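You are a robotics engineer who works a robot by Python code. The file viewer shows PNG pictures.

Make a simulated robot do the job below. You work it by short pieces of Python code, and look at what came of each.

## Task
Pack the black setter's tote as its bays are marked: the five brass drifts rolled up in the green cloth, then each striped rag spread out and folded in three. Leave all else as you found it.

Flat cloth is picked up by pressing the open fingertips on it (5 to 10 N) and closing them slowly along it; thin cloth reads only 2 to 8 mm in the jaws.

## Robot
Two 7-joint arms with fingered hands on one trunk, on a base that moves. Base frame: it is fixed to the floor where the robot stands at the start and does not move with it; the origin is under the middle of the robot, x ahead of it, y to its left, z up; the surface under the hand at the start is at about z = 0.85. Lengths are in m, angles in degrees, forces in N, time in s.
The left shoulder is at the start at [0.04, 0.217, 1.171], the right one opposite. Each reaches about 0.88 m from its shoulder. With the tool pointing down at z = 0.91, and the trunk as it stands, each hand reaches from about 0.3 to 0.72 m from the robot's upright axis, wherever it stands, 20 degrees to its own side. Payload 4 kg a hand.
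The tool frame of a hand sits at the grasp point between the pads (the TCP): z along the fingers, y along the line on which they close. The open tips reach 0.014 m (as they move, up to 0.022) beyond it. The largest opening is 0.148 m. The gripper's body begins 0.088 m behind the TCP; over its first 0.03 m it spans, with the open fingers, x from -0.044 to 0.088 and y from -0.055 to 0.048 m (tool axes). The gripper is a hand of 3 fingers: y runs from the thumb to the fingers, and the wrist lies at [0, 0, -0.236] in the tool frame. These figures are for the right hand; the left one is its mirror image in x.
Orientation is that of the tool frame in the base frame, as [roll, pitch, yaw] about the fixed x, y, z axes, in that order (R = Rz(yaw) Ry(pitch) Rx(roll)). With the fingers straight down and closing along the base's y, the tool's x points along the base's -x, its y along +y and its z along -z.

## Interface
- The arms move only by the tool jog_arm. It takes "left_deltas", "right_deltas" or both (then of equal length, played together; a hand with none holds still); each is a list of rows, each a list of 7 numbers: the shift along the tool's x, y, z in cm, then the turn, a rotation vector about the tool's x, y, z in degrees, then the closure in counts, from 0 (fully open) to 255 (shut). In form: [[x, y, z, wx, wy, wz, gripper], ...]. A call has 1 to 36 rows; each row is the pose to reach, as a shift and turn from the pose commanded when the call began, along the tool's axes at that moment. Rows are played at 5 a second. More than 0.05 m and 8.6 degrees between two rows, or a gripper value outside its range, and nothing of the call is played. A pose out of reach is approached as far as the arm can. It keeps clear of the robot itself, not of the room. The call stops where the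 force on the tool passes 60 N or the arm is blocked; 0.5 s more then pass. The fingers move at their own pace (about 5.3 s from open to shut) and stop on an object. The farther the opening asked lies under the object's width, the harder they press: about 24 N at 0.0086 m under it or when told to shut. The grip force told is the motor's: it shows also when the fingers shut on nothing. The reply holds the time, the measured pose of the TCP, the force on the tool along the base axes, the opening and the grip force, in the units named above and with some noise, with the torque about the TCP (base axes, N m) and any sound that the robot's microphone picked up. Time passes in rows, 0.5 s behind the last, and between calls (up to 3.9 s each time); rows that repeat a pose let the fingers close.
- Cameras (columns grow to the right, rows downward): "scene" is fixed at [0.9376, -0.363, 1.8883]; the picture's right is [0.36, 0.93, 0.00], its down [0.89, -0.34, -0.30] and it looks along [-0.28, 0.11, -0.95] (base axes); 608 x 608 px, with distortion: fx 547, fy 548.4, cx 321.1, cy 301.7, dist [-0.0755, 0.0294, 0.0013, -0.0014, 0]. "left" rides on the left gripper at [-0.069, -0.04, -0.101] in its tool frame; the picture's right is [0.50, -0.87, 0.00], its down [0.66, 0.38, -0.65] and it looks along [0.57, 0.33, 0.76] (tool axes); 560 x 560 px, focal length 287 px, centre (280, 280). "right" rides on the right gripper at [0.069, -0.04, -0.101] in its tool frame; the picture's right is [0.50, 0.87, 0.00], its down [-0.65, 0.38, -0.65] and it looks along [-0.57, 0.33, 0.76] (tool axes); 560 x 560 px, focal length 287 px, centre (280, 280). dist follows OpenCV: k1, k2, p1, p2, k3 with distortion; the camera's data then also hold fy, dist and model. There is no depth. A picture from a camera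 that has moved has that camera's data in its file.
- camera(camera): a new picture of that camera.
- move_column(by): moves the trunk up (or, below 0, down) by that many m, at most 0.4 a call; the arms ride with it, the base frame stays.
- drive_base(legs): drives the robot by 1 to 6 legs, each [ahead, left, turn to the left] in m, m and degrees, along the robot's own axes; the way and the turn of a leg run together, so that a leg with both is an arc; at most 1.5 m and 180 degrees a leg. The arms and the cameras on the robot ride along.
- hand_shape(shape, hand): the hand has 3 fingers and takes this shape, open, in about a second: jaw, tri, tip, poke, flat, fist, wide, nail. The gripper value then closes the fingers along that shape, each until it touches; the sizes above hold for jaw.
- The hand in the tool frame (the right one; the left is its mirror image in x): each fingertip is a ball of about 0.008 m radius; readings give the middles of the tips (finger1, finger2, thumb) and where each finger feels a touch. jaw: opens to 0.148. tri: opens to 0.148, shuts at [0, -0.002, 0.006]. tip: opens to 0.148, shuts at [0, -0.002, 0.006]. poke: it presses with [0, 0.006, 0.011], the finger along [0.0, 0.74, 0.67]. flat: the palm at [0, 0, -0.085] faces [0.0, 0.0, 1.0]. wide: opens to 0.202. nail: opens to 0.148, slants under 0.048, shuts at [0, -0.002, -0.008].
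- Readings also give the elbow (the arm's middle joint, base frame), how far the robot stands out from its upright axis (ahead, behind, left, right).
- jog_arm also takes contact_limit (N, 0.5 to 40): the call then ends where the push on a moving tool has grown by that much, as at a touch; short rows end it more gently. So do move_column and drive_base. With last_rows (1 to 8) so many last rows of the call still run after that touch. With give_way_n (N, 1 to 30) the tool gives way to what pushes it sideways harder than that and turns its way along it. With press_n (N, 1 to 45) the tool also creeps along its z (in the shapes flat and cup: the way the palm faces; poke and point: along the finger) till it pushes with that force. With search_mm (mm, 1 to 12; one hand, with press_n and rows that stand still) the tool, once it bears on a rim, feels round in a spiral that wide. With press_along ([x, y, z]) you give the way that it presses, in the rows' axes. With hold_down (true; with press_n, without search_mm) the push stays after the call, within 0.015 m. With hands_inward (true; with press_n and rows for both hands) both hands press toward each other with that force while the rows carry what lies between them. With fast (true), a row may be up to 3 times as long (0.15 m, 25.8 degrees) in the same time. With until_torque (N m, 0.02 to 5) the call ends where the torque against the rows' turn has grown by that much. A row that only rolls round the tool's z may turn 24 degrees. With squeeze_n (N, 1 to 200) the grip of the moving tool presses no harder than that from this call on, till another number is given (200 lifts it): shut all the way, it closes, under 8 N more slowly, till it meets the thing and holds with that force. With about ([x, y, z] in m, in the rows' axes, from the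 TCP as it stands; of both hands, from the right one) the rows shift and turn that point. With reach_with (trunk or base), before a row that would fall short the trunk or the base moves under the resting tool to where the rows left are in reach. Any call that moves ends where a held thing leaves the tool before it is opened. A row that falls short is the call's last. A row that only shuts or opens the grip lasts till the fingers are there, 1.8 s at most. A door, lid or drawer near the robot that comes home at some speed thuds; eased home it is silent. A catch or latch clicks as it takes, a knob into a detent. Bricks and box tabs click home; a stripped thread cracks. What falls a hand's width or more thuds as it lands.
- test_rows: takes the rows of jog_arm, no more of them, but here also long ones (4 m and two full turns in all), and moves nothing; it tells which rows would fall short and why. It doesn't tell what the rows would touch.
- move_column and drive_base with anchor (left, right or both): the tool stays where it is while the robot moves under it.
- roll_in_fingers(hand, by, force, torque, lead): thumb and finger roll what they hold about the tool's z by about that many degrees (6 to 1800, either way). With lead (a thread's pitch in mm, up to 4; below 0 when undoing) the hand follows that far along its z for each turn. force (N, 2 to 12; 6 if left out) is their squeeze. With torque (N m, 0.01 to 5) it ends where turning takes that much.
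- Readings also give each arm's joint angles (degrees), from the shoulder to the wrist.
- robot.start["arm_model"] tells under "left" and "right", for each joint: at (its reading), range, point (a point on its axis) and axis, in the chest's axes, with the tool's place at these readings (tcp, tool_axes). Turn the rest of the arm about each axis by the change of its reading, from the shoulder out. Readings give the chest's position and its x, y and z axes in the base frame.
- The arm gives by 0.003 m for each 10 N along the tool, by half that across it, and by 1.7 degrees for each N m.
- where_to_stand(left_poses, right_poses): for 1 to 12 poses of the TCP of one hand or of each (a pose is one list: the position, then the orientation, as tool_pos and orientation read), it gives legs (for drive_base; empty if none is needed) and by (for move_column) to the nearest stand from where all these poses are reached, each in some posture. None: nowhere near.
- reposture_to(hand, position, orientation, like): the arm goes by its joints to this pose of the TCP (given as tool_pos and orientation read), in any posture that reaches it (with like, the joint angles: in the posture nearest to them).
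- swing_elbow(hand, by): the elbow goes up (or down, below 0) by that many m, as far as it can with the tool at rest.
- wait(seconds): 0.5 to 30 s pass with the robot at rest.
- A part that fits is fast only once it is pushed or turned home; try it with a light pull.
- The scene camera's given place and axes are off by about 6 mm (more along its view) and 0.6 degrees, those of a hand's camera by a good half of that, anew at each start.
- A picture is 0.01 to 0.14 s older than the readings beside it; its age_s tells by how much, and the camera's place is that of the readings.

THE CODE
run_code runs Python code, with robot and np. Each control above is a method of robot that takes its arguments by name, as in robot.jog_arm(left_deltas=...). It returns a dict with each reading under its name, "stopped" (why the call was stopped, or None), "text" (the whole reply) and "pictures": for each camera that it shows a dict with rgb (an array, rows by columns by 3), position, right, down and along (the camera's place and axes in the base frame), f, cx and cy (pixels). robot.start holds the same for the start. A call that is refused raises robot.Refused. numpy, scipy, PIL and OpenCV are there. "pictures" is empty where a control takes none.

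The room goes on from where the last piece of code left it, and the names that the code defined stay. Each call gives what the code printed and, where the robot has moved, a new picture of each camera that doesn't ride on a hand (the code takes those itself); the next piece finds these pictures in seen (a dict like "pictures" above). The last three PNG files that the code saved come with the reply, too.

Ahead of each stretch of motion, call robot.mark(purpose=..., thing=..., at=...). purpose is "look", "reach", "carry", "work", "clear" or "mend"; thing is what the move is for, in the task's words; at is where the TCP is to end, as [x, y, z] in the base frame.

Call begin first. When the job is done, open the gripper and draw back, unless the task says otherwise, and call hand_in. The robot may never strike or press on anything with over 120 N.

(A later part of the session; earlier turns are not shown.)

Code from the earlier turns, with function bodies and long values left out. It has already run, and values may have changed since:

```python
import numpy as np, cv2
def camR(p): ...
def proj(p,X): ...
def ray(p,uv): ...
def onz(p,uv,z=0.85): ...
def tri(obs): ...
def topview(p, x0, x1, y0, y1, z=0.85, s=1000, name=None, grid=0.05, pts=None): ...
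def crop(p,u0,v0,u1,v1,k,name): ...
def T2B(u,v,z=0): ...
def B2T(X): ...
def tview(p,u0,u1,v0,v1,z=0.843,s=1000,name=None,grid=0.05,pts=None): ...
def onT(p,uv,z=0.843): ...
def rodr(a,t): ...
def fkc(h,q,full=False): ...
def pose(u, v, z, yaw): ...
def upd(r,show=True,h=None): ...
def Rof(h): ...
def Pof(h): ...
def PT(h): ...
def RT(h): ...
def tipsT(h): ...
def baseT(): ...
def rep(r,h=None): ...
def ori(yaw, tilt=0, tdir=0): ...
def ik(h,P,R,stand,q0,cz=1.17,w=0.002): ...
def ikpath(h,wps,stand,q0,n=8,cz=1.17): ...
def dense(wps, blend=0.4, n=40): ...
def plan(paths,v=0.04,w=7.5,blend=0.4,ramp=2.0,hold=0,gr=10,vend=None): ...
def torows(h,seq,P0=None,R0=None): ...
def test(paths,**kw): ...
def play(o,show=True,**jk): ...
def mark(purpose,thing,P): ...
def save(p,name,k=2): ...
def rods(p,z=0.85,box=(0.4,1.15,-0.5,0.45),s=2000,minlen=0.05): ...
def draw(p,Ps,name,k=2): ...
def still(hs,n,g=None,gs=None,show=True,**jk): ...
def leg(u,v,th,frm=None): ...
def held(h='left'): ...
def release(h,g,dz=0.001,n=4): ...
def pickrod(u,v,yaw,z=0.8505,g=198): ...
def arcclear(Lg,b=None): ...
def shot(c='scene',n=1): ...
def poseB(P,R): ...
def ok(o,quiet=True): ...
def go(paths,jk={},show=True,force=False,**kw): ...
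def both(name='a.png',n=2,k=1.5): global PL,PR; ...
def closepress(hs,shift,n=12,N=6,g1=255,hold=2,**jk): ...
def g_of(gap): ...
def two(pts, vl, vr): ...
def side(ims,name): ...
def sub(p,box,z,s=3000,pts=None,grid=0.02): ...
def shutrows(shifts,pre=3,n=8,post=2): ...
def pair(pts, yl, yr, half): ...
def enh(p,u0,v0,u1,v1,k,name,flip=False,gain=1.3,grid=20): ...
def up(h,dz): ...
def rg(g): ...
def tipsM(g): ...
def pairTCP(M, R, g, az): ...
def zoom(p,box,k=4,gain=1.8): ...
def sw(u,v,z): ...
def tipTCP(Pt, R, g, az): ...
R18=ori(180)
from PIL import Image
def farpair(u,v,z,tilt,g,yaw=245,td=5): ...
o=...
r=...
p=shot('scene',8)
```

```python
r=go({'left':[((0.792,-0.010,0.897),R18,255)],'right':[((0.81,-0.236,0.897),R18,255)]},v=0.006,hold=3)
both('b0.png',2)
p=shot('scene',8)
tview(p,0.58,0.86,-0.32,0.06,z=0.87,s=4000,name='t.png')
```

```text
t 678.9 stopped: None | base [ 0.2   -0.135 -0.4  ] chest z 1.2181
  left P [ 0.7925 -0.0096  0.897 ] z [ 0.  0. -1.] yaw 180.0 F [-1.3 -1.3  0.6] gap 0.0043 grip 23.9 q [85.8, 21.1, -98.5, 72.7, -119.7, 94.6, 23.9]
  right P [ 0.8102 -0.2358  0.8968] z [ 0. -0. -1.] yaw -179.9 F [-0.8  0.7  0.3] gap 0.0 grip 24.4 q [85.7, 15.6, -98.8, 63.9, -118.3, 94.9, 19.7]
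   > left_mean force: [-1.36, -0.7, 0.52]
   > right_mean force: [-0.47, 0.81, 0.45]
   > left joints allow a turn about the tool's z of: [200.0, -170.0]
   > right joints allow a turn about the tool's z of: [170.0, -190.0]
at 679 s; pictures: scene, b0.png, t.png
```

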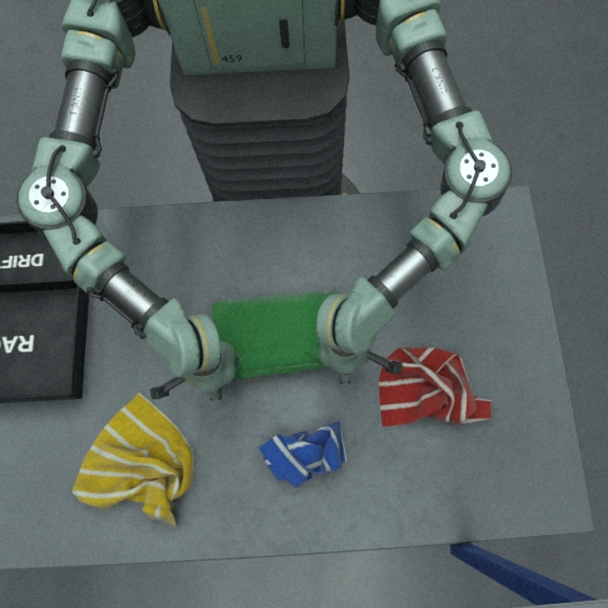

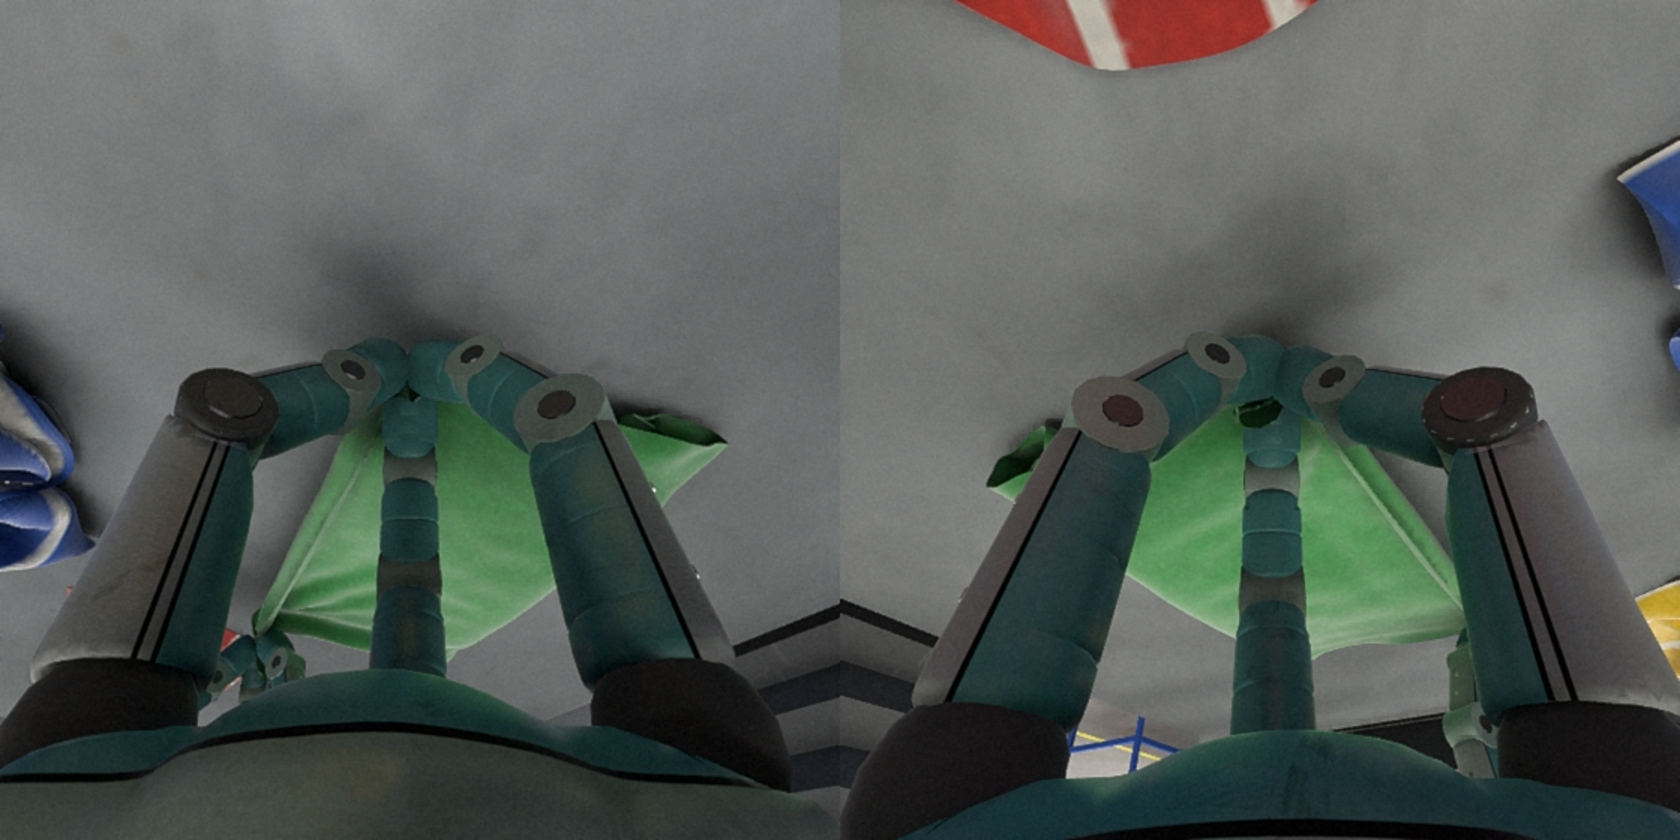

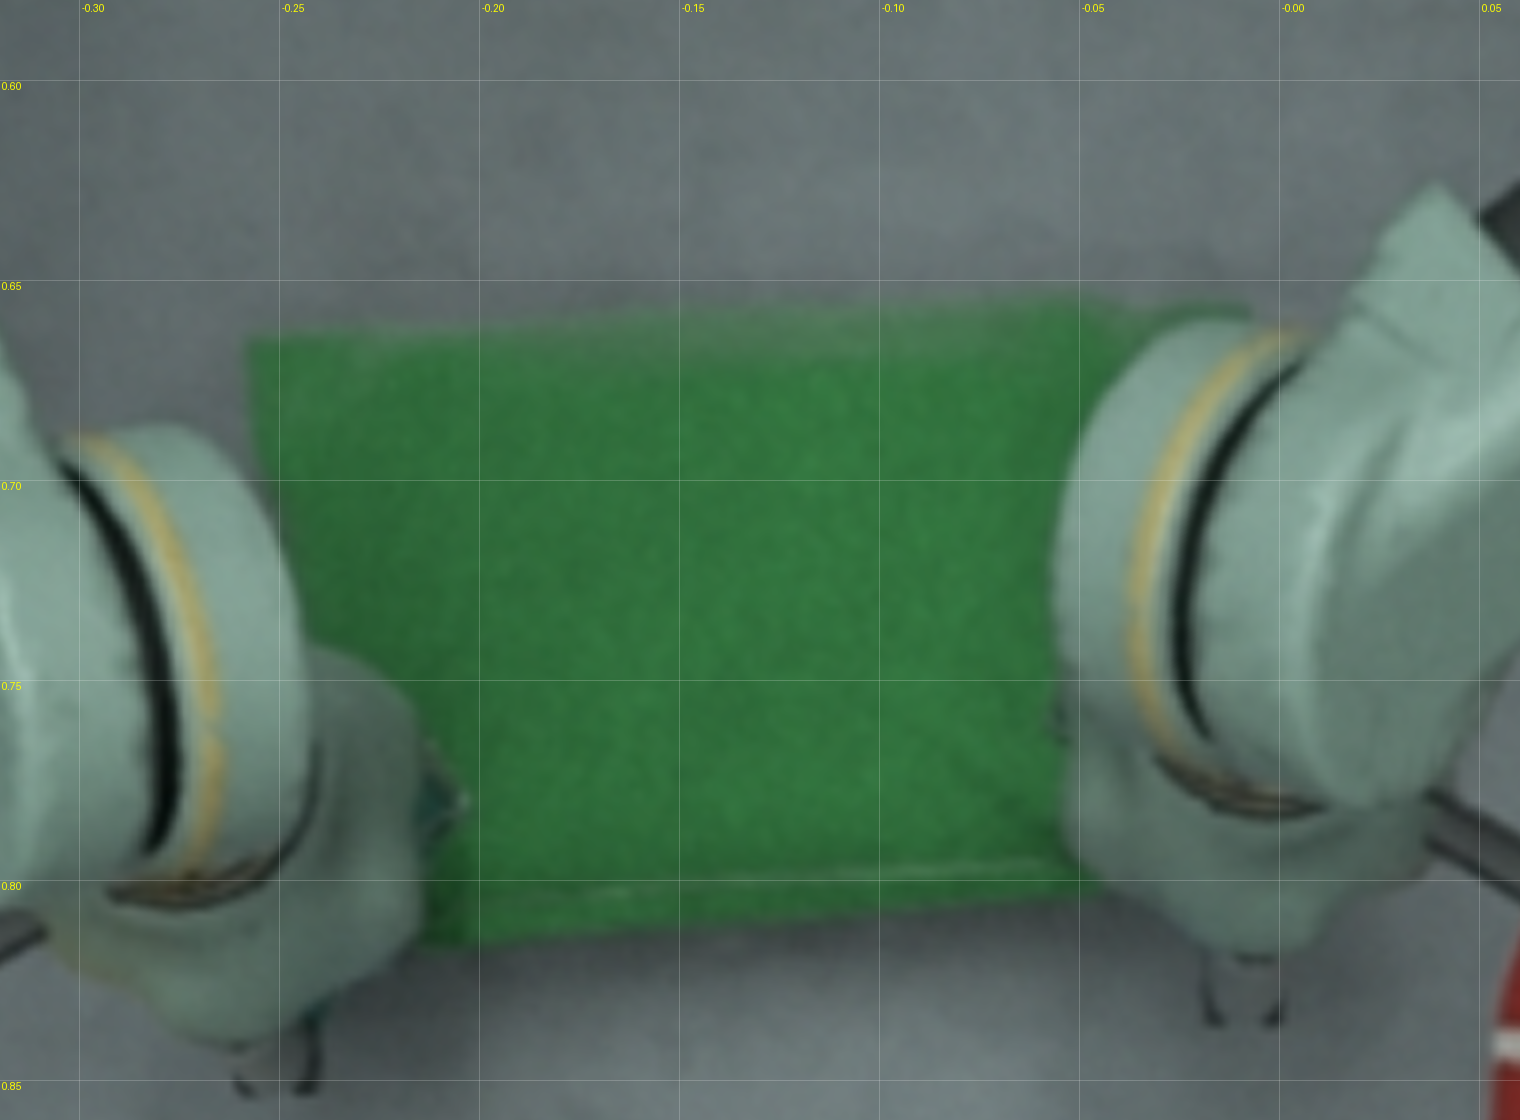

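```python
r=go({'left':[((0.792,-0.011,0.876),R18,255)],'right':[((0.809,-0.235,0.876),R18,255)]},v=0.008,show=False)
mark('clear','green cloth',(0.78,0.04,0.92))
if not r['stopped']:
    r=go({'left':[((0.800,-0.004,0.876),R18,208),((0.808,0.012,0.886),R18,198),((0.77,0.045,0.925),R18,165),((0.70,0.06,0.925),R18,110)],
      'right':[((0.816,-0.243,0.876),R18,208),((0.822,-0.26,0.886),R18,198),((0.785,-0.30,0.925),R18,165),((0.715,-0.325,0.925),R18,110)]},v=0.02,gr=12,hold=2)
both('b0.png',3)
p=shot('scene',8)
tview(p,0.58,0.86,-0.32,0.06,z=0.865,s=4000,name='t.png')
```

```text
t 684.2 stopped: None | base [ 0.2   -0.135 -0.4  ] chest z 1.2181
  left P [0.6999 0.0598 0.9243] z [ 0.  0. -1.] yaw -180.0 F [ 0.2 -0.   0.3] gap 0.0842 grip 0.0 q [89.0, 39.3, -98.9, 102.7, -122.7, 96.8, 34.6]
  right P [ 0.7146 -0.3248  0.9242] z [-0.    0.01 -1.  ] yaw 179.6 F [ 0.6 -0.5  0.6] gap 0.0835 grip 0.1 q [89.1, 37.7, -98.9, 98.2, -121.3, 96.3, 31.6]
   > left_mean force: [-0.02, 0.05, 0.08]
   > right_mean force: [0.03, -0.67, 0.5]
   > left joints allow a turn about the tool's z of: [210.0, -160.0]
   > right joints allow a turn about the tool's z of: [170.0, -210.0]
at 684 s; pictures: scene, b0.png, t.png
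```

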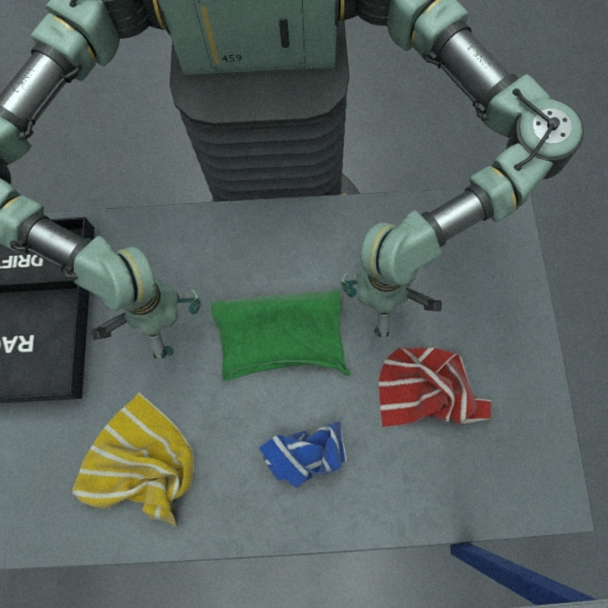

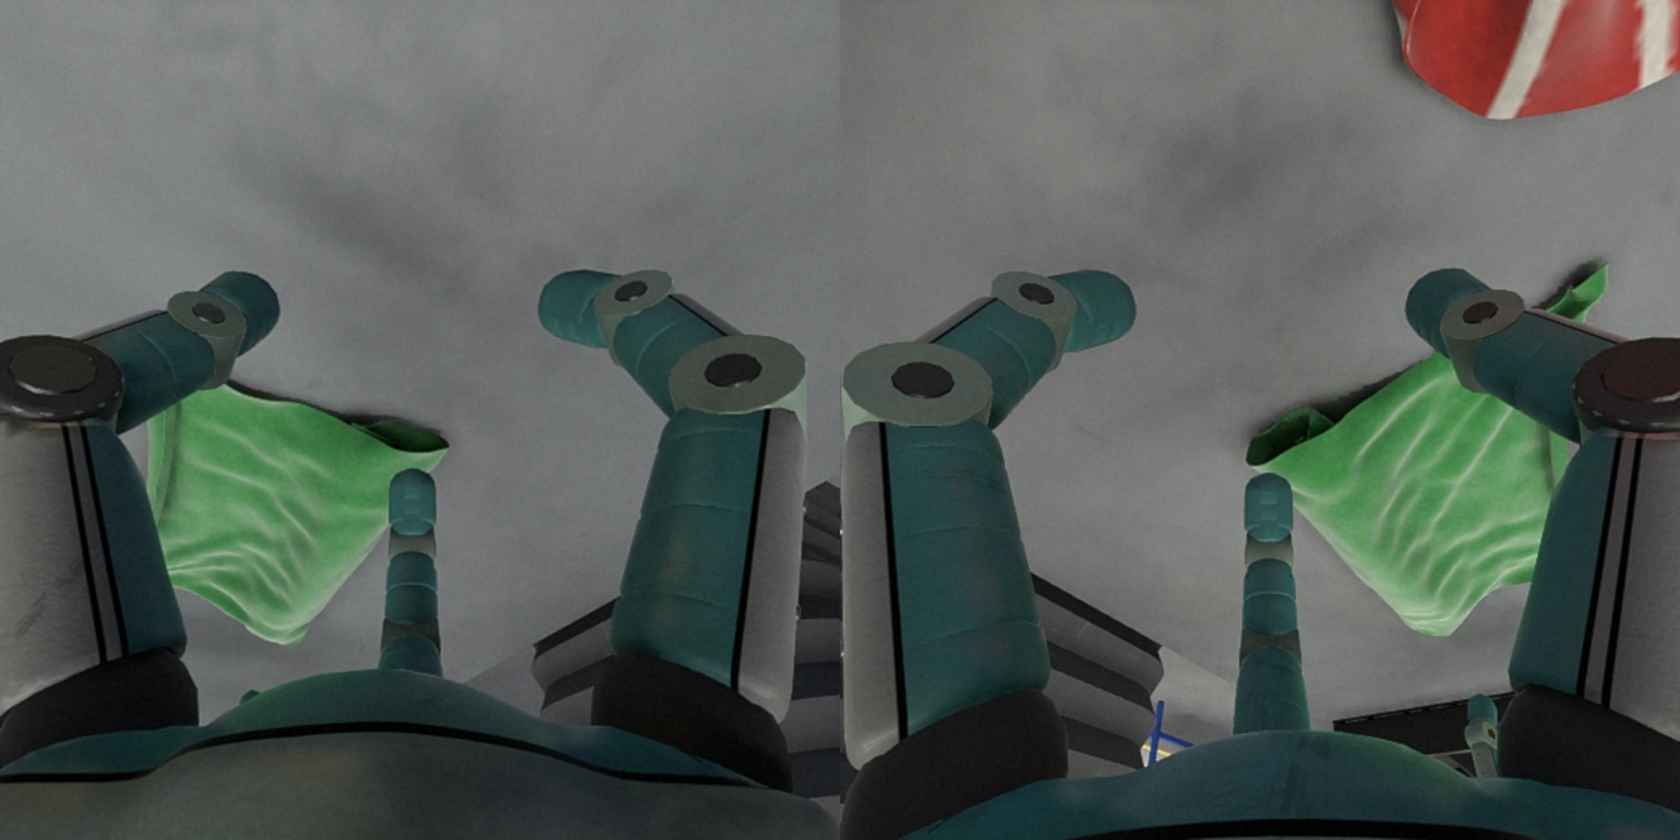

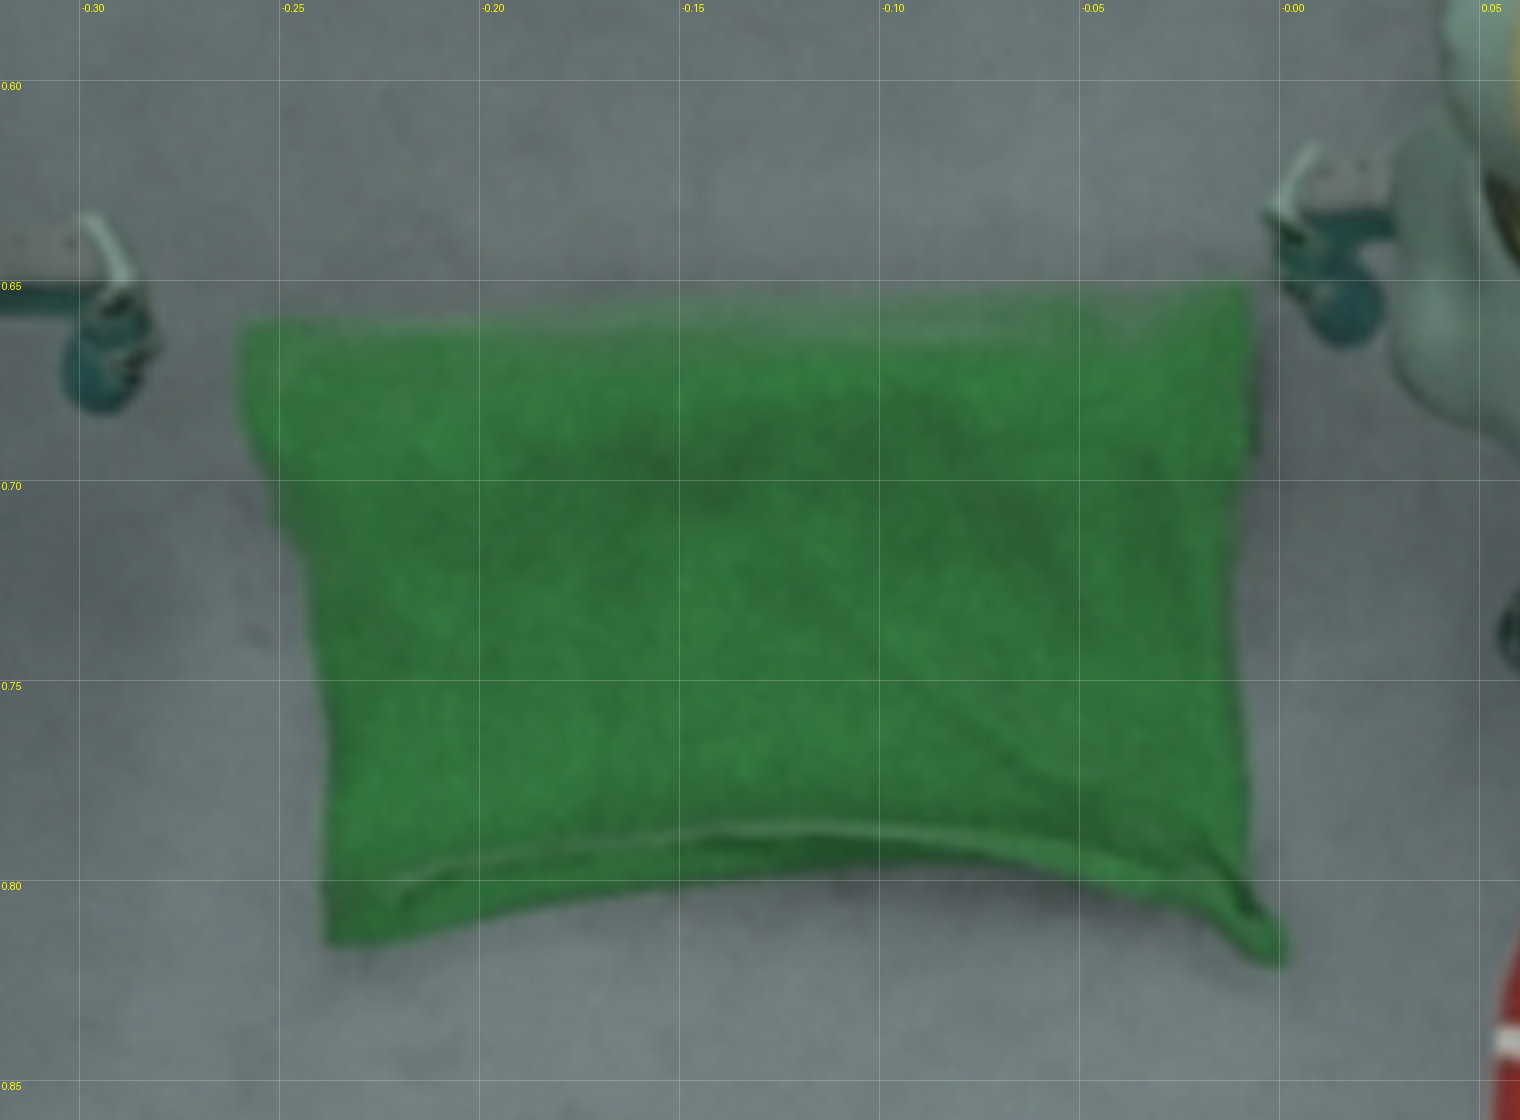

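```python
PL=shot('left',6);PR=shot('right',6)
Image.fromarray(np.concatenate([zoom(PR,(140,230,320,350),5,1.9),zoom(PL,(255,220,435,340),5,1.9)],1)).save('z2.png')
side([sub(PR,(0.63,0.78,-0.29,-0.19),0.853,7000,grid=0.01),sub(PL,(0.63,0.78,-0.08,0.02),0.853,7000,grid=0.01)],'t2.png')
print(tipsT('left'),tipsT('right'))
```

```text
[[0.67418384 0.10312057 0.91785515]
 [0.67508401 0.01702057 0.91775673]
 [0.75028233 0.05972057 0.91878797]] [[ 0.68946683 -0.36673388  0.91782294]
 [ 0.69046334 -0.28144306  0.91886886]
 [ 0.76445845 -0.32525734  0.91811248]]
at 684 s; pictures: z2.png, t2.png
```

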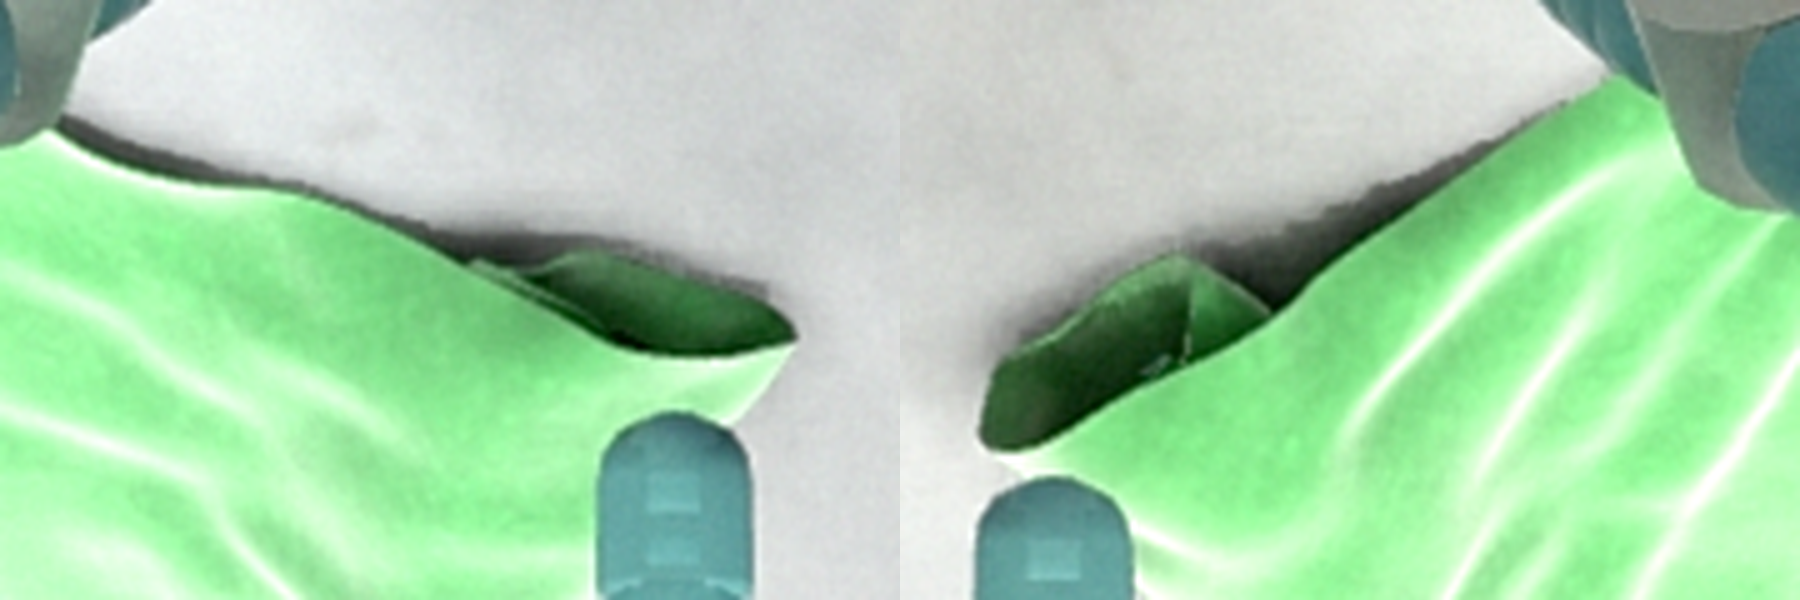

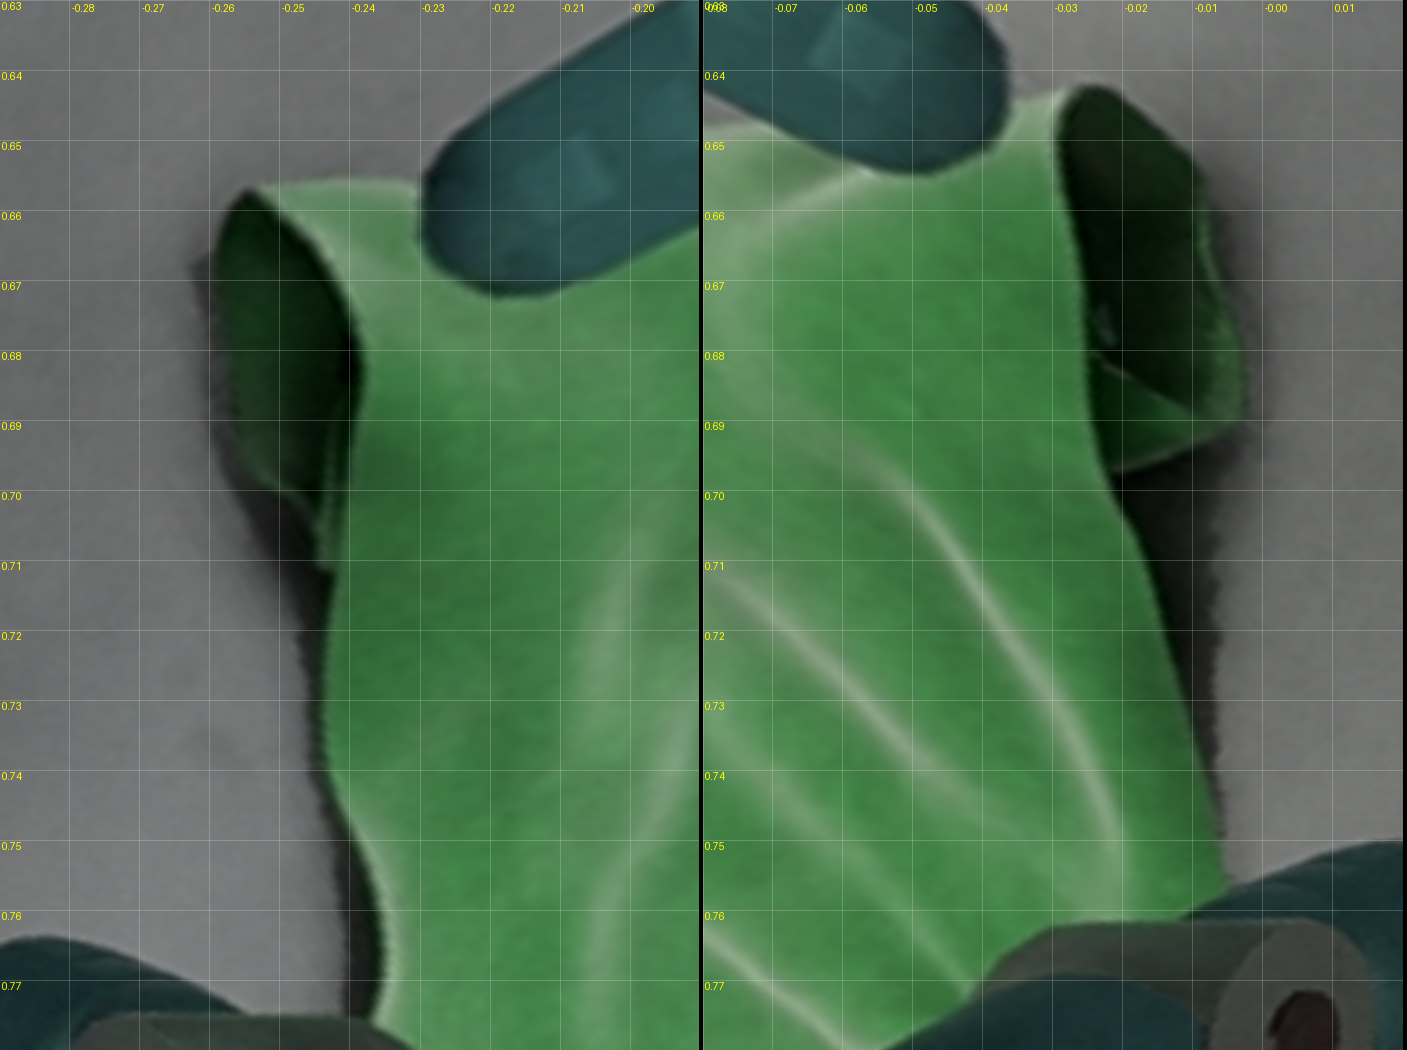

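```python
mark('reach','drifts rolled up in the green cloth',(0.663,-0.056,0.866))
RL=ori(182.5);RR=ori(182.5)
r=go({'left':[((0.664,0.02,0.895),RL,85),((0.661,0.008,0.868),RL,85)],'right':[((0.674,-0.275,0.895),RR,85),((0.673,-0.264,0.868),RR,85)]},v=0.015,show=False)
if not r['stopped']:
    o={}
    for h,R_,tgt in (('left',RL,(0.663,-0.056)),('right',RR,(0.671,-0.210))):
        P=PT(h);o[h]=[(P,R_,85)]*3+[(P+f*np.array([tgt[0]-P[0],tgt[1]-P[1],0]),R_,85) for f in list(np.arange(1,13)/12)+[1]]
    if ok(o): r=play(o,press_n=3)
both('b0.png',3)
p=shot('scene',8)
tview(p,0.58,0.86,-0.32,0.06,z=0.865,s=4000,name='t.png')
```

```text
t 690.1 stopped: None | base [ 0.2   -0.135 -0.4  ] chest z 1.2182
  left P [ 0.6631 -0.0555  0.8651] z [-0. -0. -1.] yaw -177.5 F [-0.2  1.2  2.2] gap 0.0978 grip 0.0 q [80.5, 24.5, -98.4, 102.9, -130.4, 95.8, 53.8]
  right P [ 0.6717 -0.2105  0.8642] z [-0. -0. -1.] yaw -177.3 F [ 0.1 -1.9  2.7] gap 0.0994 grip 0.0 q [81.2, 23.9, -99.3, 100.6, -128.9, 94.4, 47.0]
   > left_touch: [-, [0.0527, 0.0278, 0.0153], -]
   > right_touch: [[0.0538, 0.0284, 0.0151], [-0.0521, 0.0293, 0.0152], -]
   > left joints allow a turn about the tool's z of: [240.0, -140.0]
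   > right joints allow a turn about the tool's z of: [150.0, -230.0]
at 690 s; pictures: scene, b0.png, t.png
```

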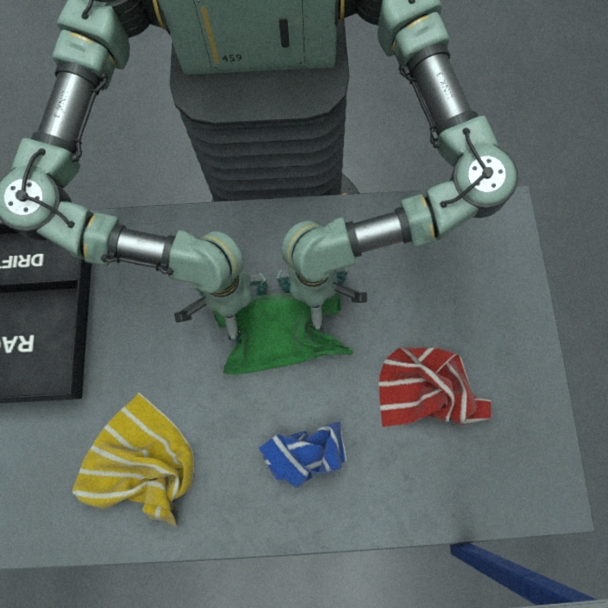

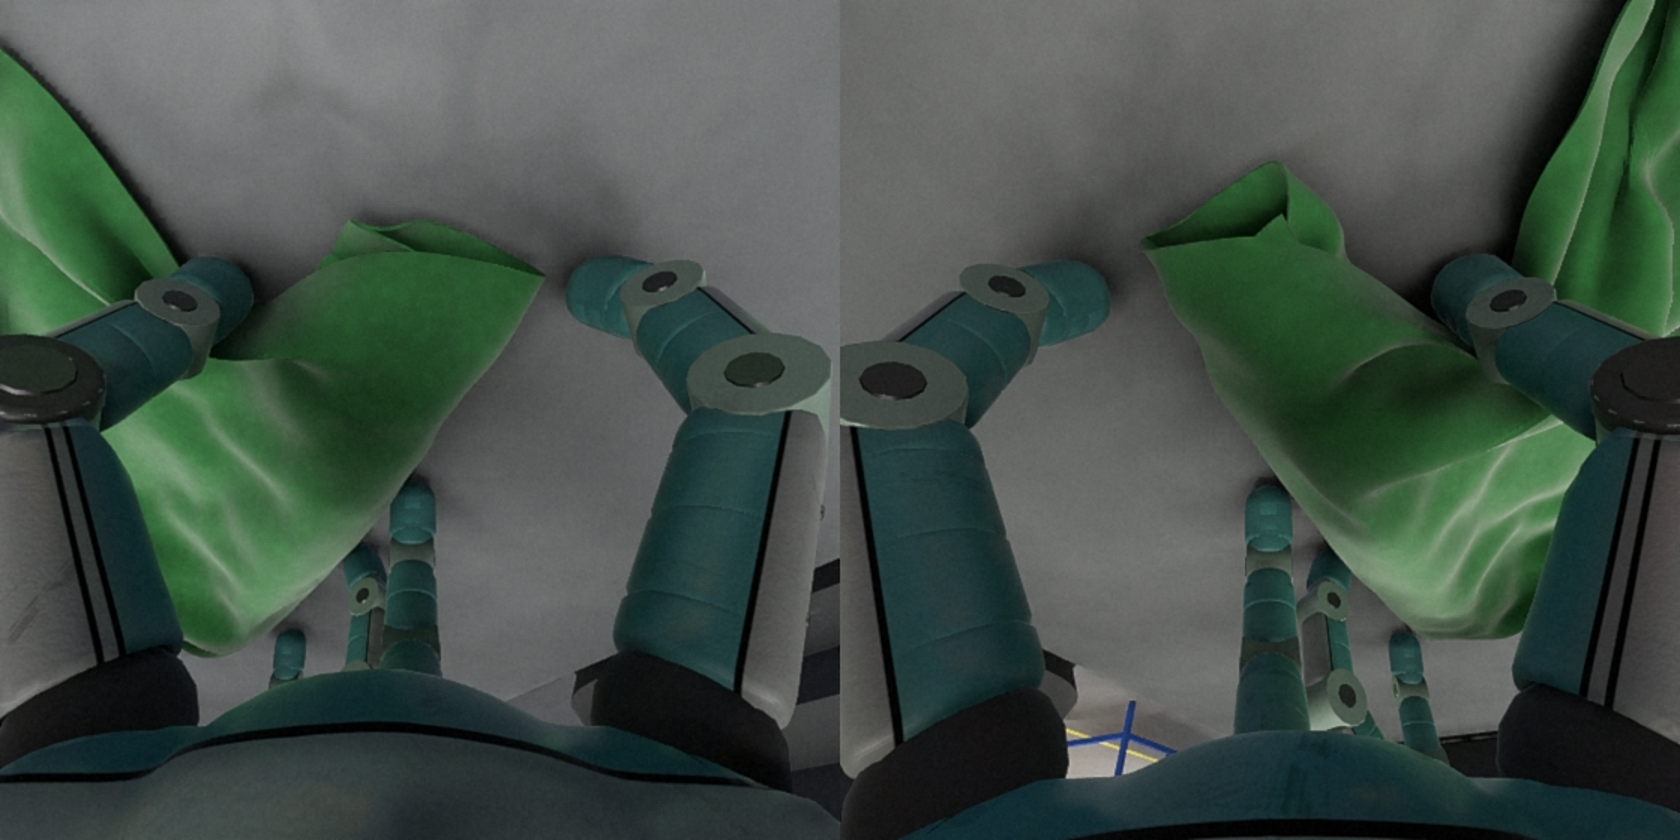

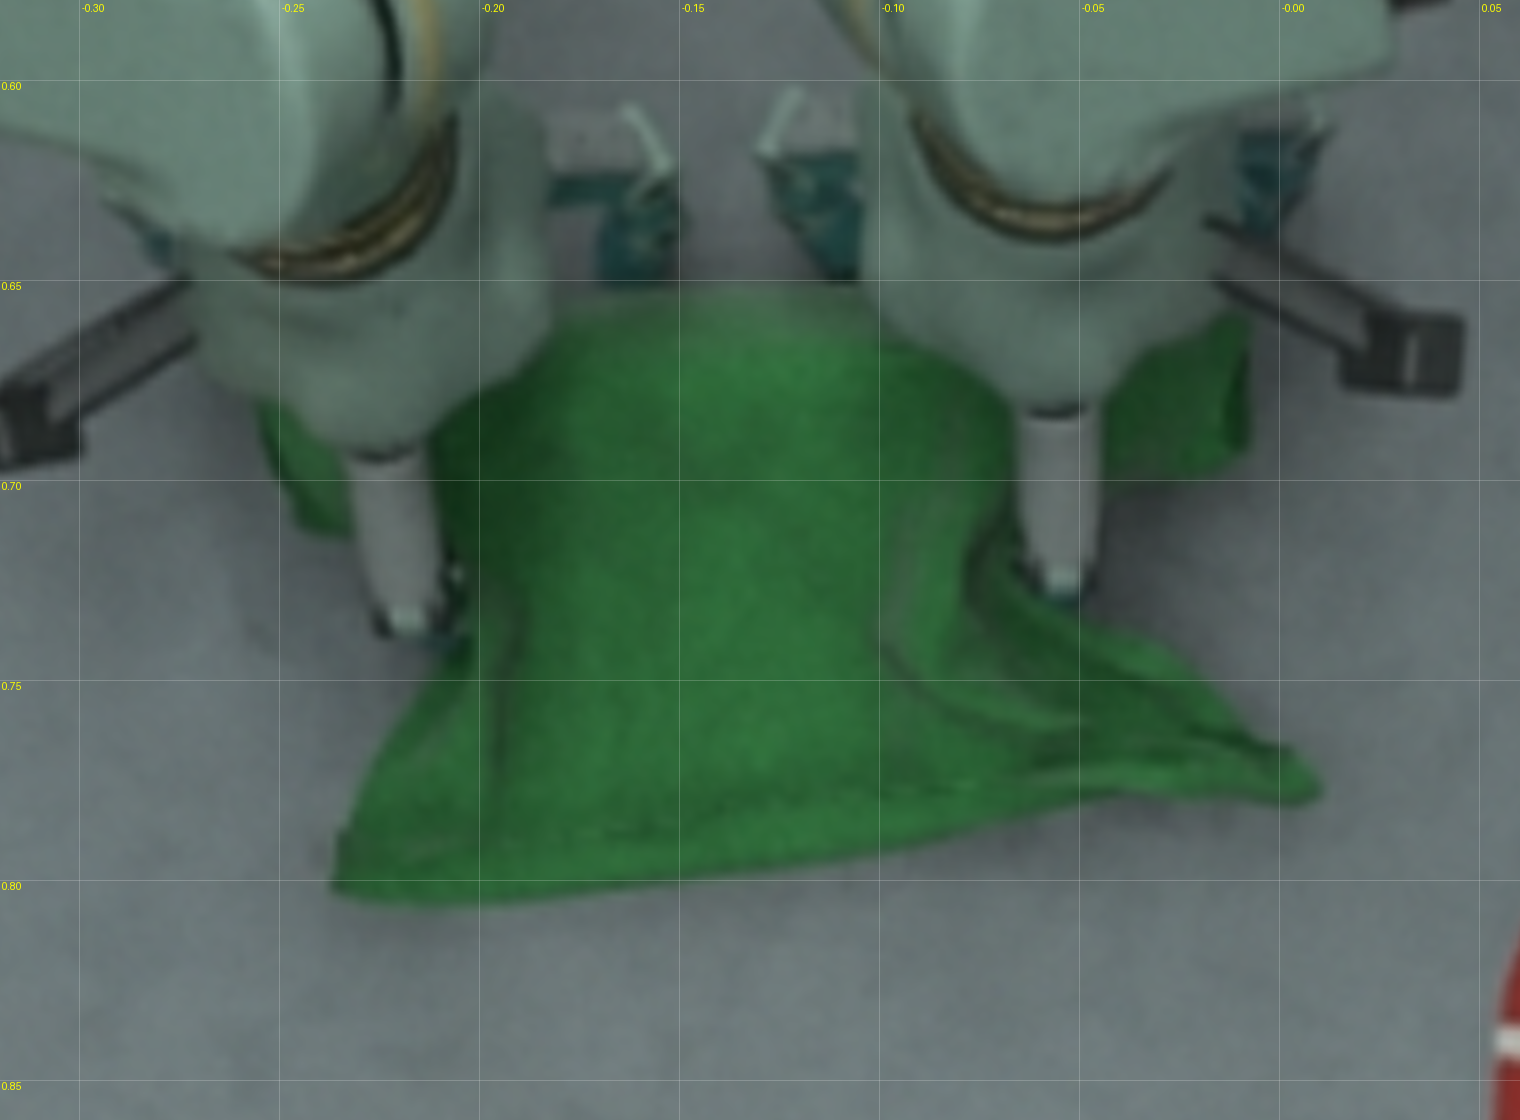

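```python
PL=shot('left',6);PR=shot('right',6)
Image.fromarray(np.concatenate([zoom(PR,(90,130,290,280),5,2.4),zoom(PL,(270,95,470,245),5,2.4)],1)).save('z2.png')
tp=lambda h:[tuple(x) for x in tipsT(h)]
side([sub(PR,(0.65,0.76,-0.27,-0.17),0.856,7000,grid=0.01),sub(PL,(0.65,0.76,-0.09,0.01),0.856,7000,grid=0.01)],'t2.png')
print(tipsT('left'),tipsT('right'),B2T(PL['position']),B2T(PR['position']))
```

```text
[[ 0.6328048  -0.00786727  0.86064923]
 [ 0.63551906 -0.10674298  0.85995202]
 [ 0.71995823 -0.05310875  0.8589007 ]] [[ 0.64472106 -0.26128279  0.85860231]
 [ 0.64001879 -0.16159363  0.85830231]
 [ 0.72937655 -0.20743519  0.85789828]] [0.69962979 0.01494663 0.9662    ] [ 0.71498517 -0.27687012  0.9645    ]
at 690 s; pictures: z2.png, t2.png
```

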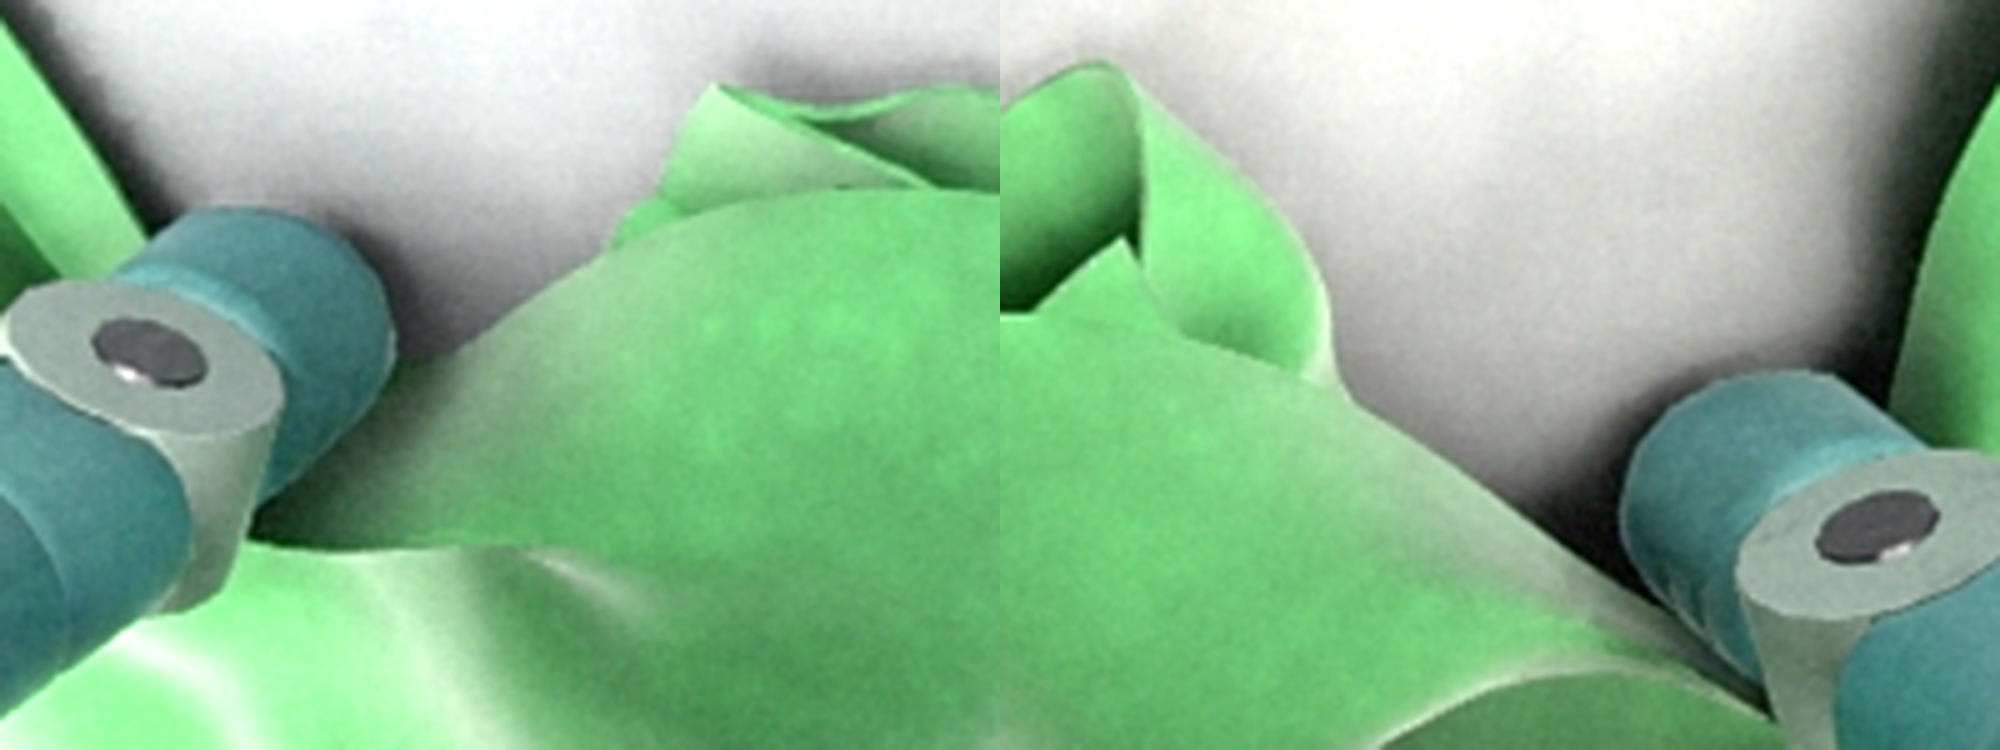

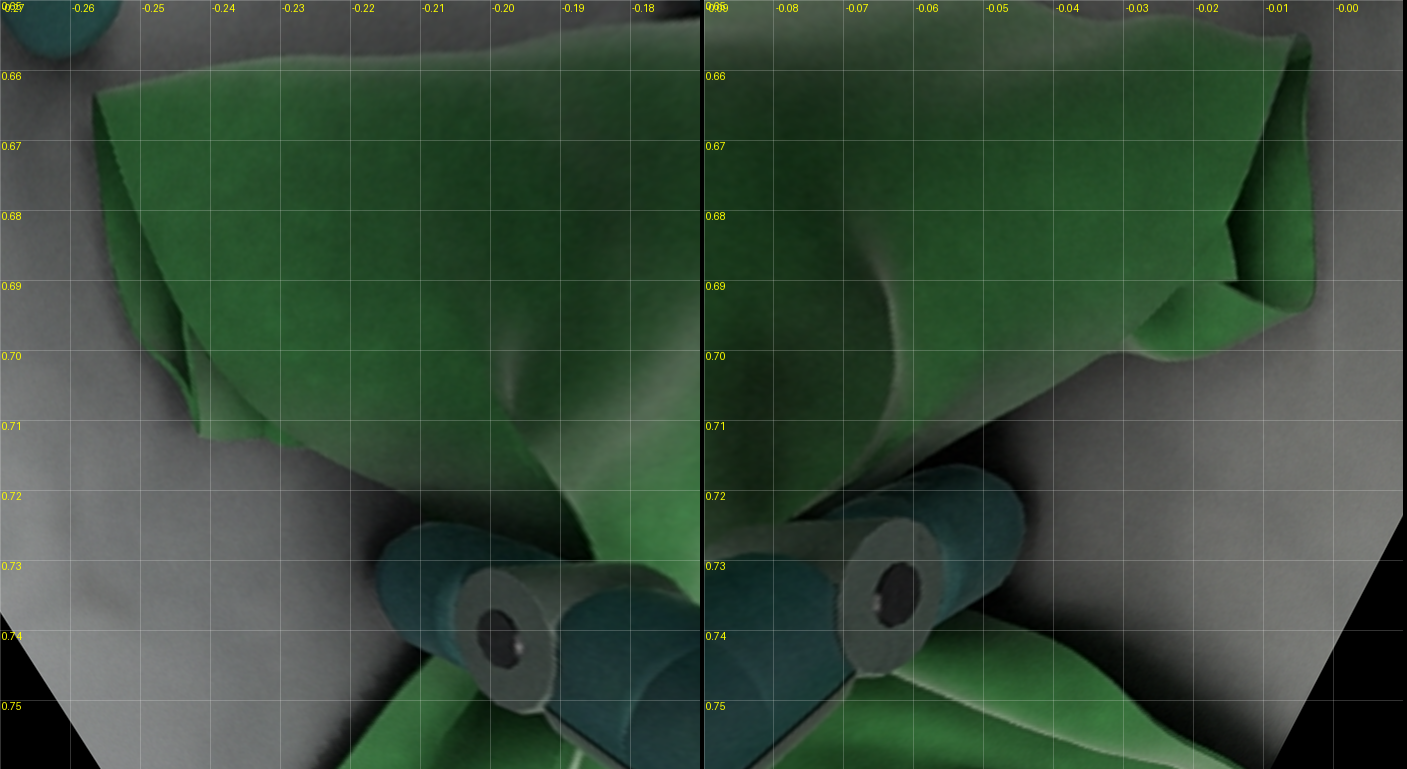

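```python
def thumbP(u,v,z,yaw,g=85):
    a=np.radians(yaw-180);r_=rg(g)
    return (np.array([u-r_*np.cos(a),v-r_*np.sin(a),z+0.006]),ori(yaw),g)
mark('work','green cloth',(0.645,-0.056,0.89))
ucl,ucr=0.7065,0.720
L=[thumbP(ucl,-0.055,0.862,181),thumbP(ucl-0.004,-0.066,0.870,170),thumbP(ucl-0.009,-0.077,0.879,159),thumbP(ucl-0.015,-0.086,0.8855,149)]
Rr=[thumbP(ucr,-0.207,0.862,183),thumbP(ucr-0.005,-0.197,0.870,193),thumbP(ucr-0.011,-0.187,0.879,203),thumbP(ucr-0.018,-0.178,0.8855,213)]
print([np.round(x[0],3) for x in L],[np.round(x[0],3) for x in Rr])
r=go({'left':L,'right':Rr},v=0.005,w=4,hold=1)
both('b0.png',3)
p=shot('scene',8)
tview(p,0.58,0.86,-0.32,0.06,z=0.865,s=4000,name='t.png')
```

```text
[array([ 0.649, -0.056,  0.868]), array([ 0.646, -0.056,  0.876]), array([ 0.644, -0.056,  0.885]), array([ 0.642, -0.056,  0.892])] [array([ 0.663, -0.21 ,  0.868]), array([ 0.659, -0.21 ,  0.876]), array([ 0.656, -0.209,  0.885]), array([ 0.654, -0.209,  0.892])]
t 693.2 stopped: None | base [ 0.2   -0.135 -0.4  ] chest z 1.2181
  left P [ 0.6426 -0.0564  0.8905] z [-0.  0. -1.] yaw 148.8 F [-0.2  0.8  0. ] gap 0.0988 grip 0.0 q [86.7, 24.9, -102.8, 109.1, -125.5, 92.8, 26.7]
  right P [ 0.6536 -0.2091  0.8902] z [ 0.01  0.   -1.  ] yaw -147.4 F [ 0.3 -0.4 -0.6] gap 0.0994 grip 0.0 q [87.0, 24.5, -103.0, 106.9, -124.9, 91.9, 23.4]
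   > left joints allow a turn about the tool's z of: [210.0, -170.0]
   > right joints allow a turn about the tool's z of: [180.0, -200.0]
at 693 s; pictures: scene, b0.png, t.png
```

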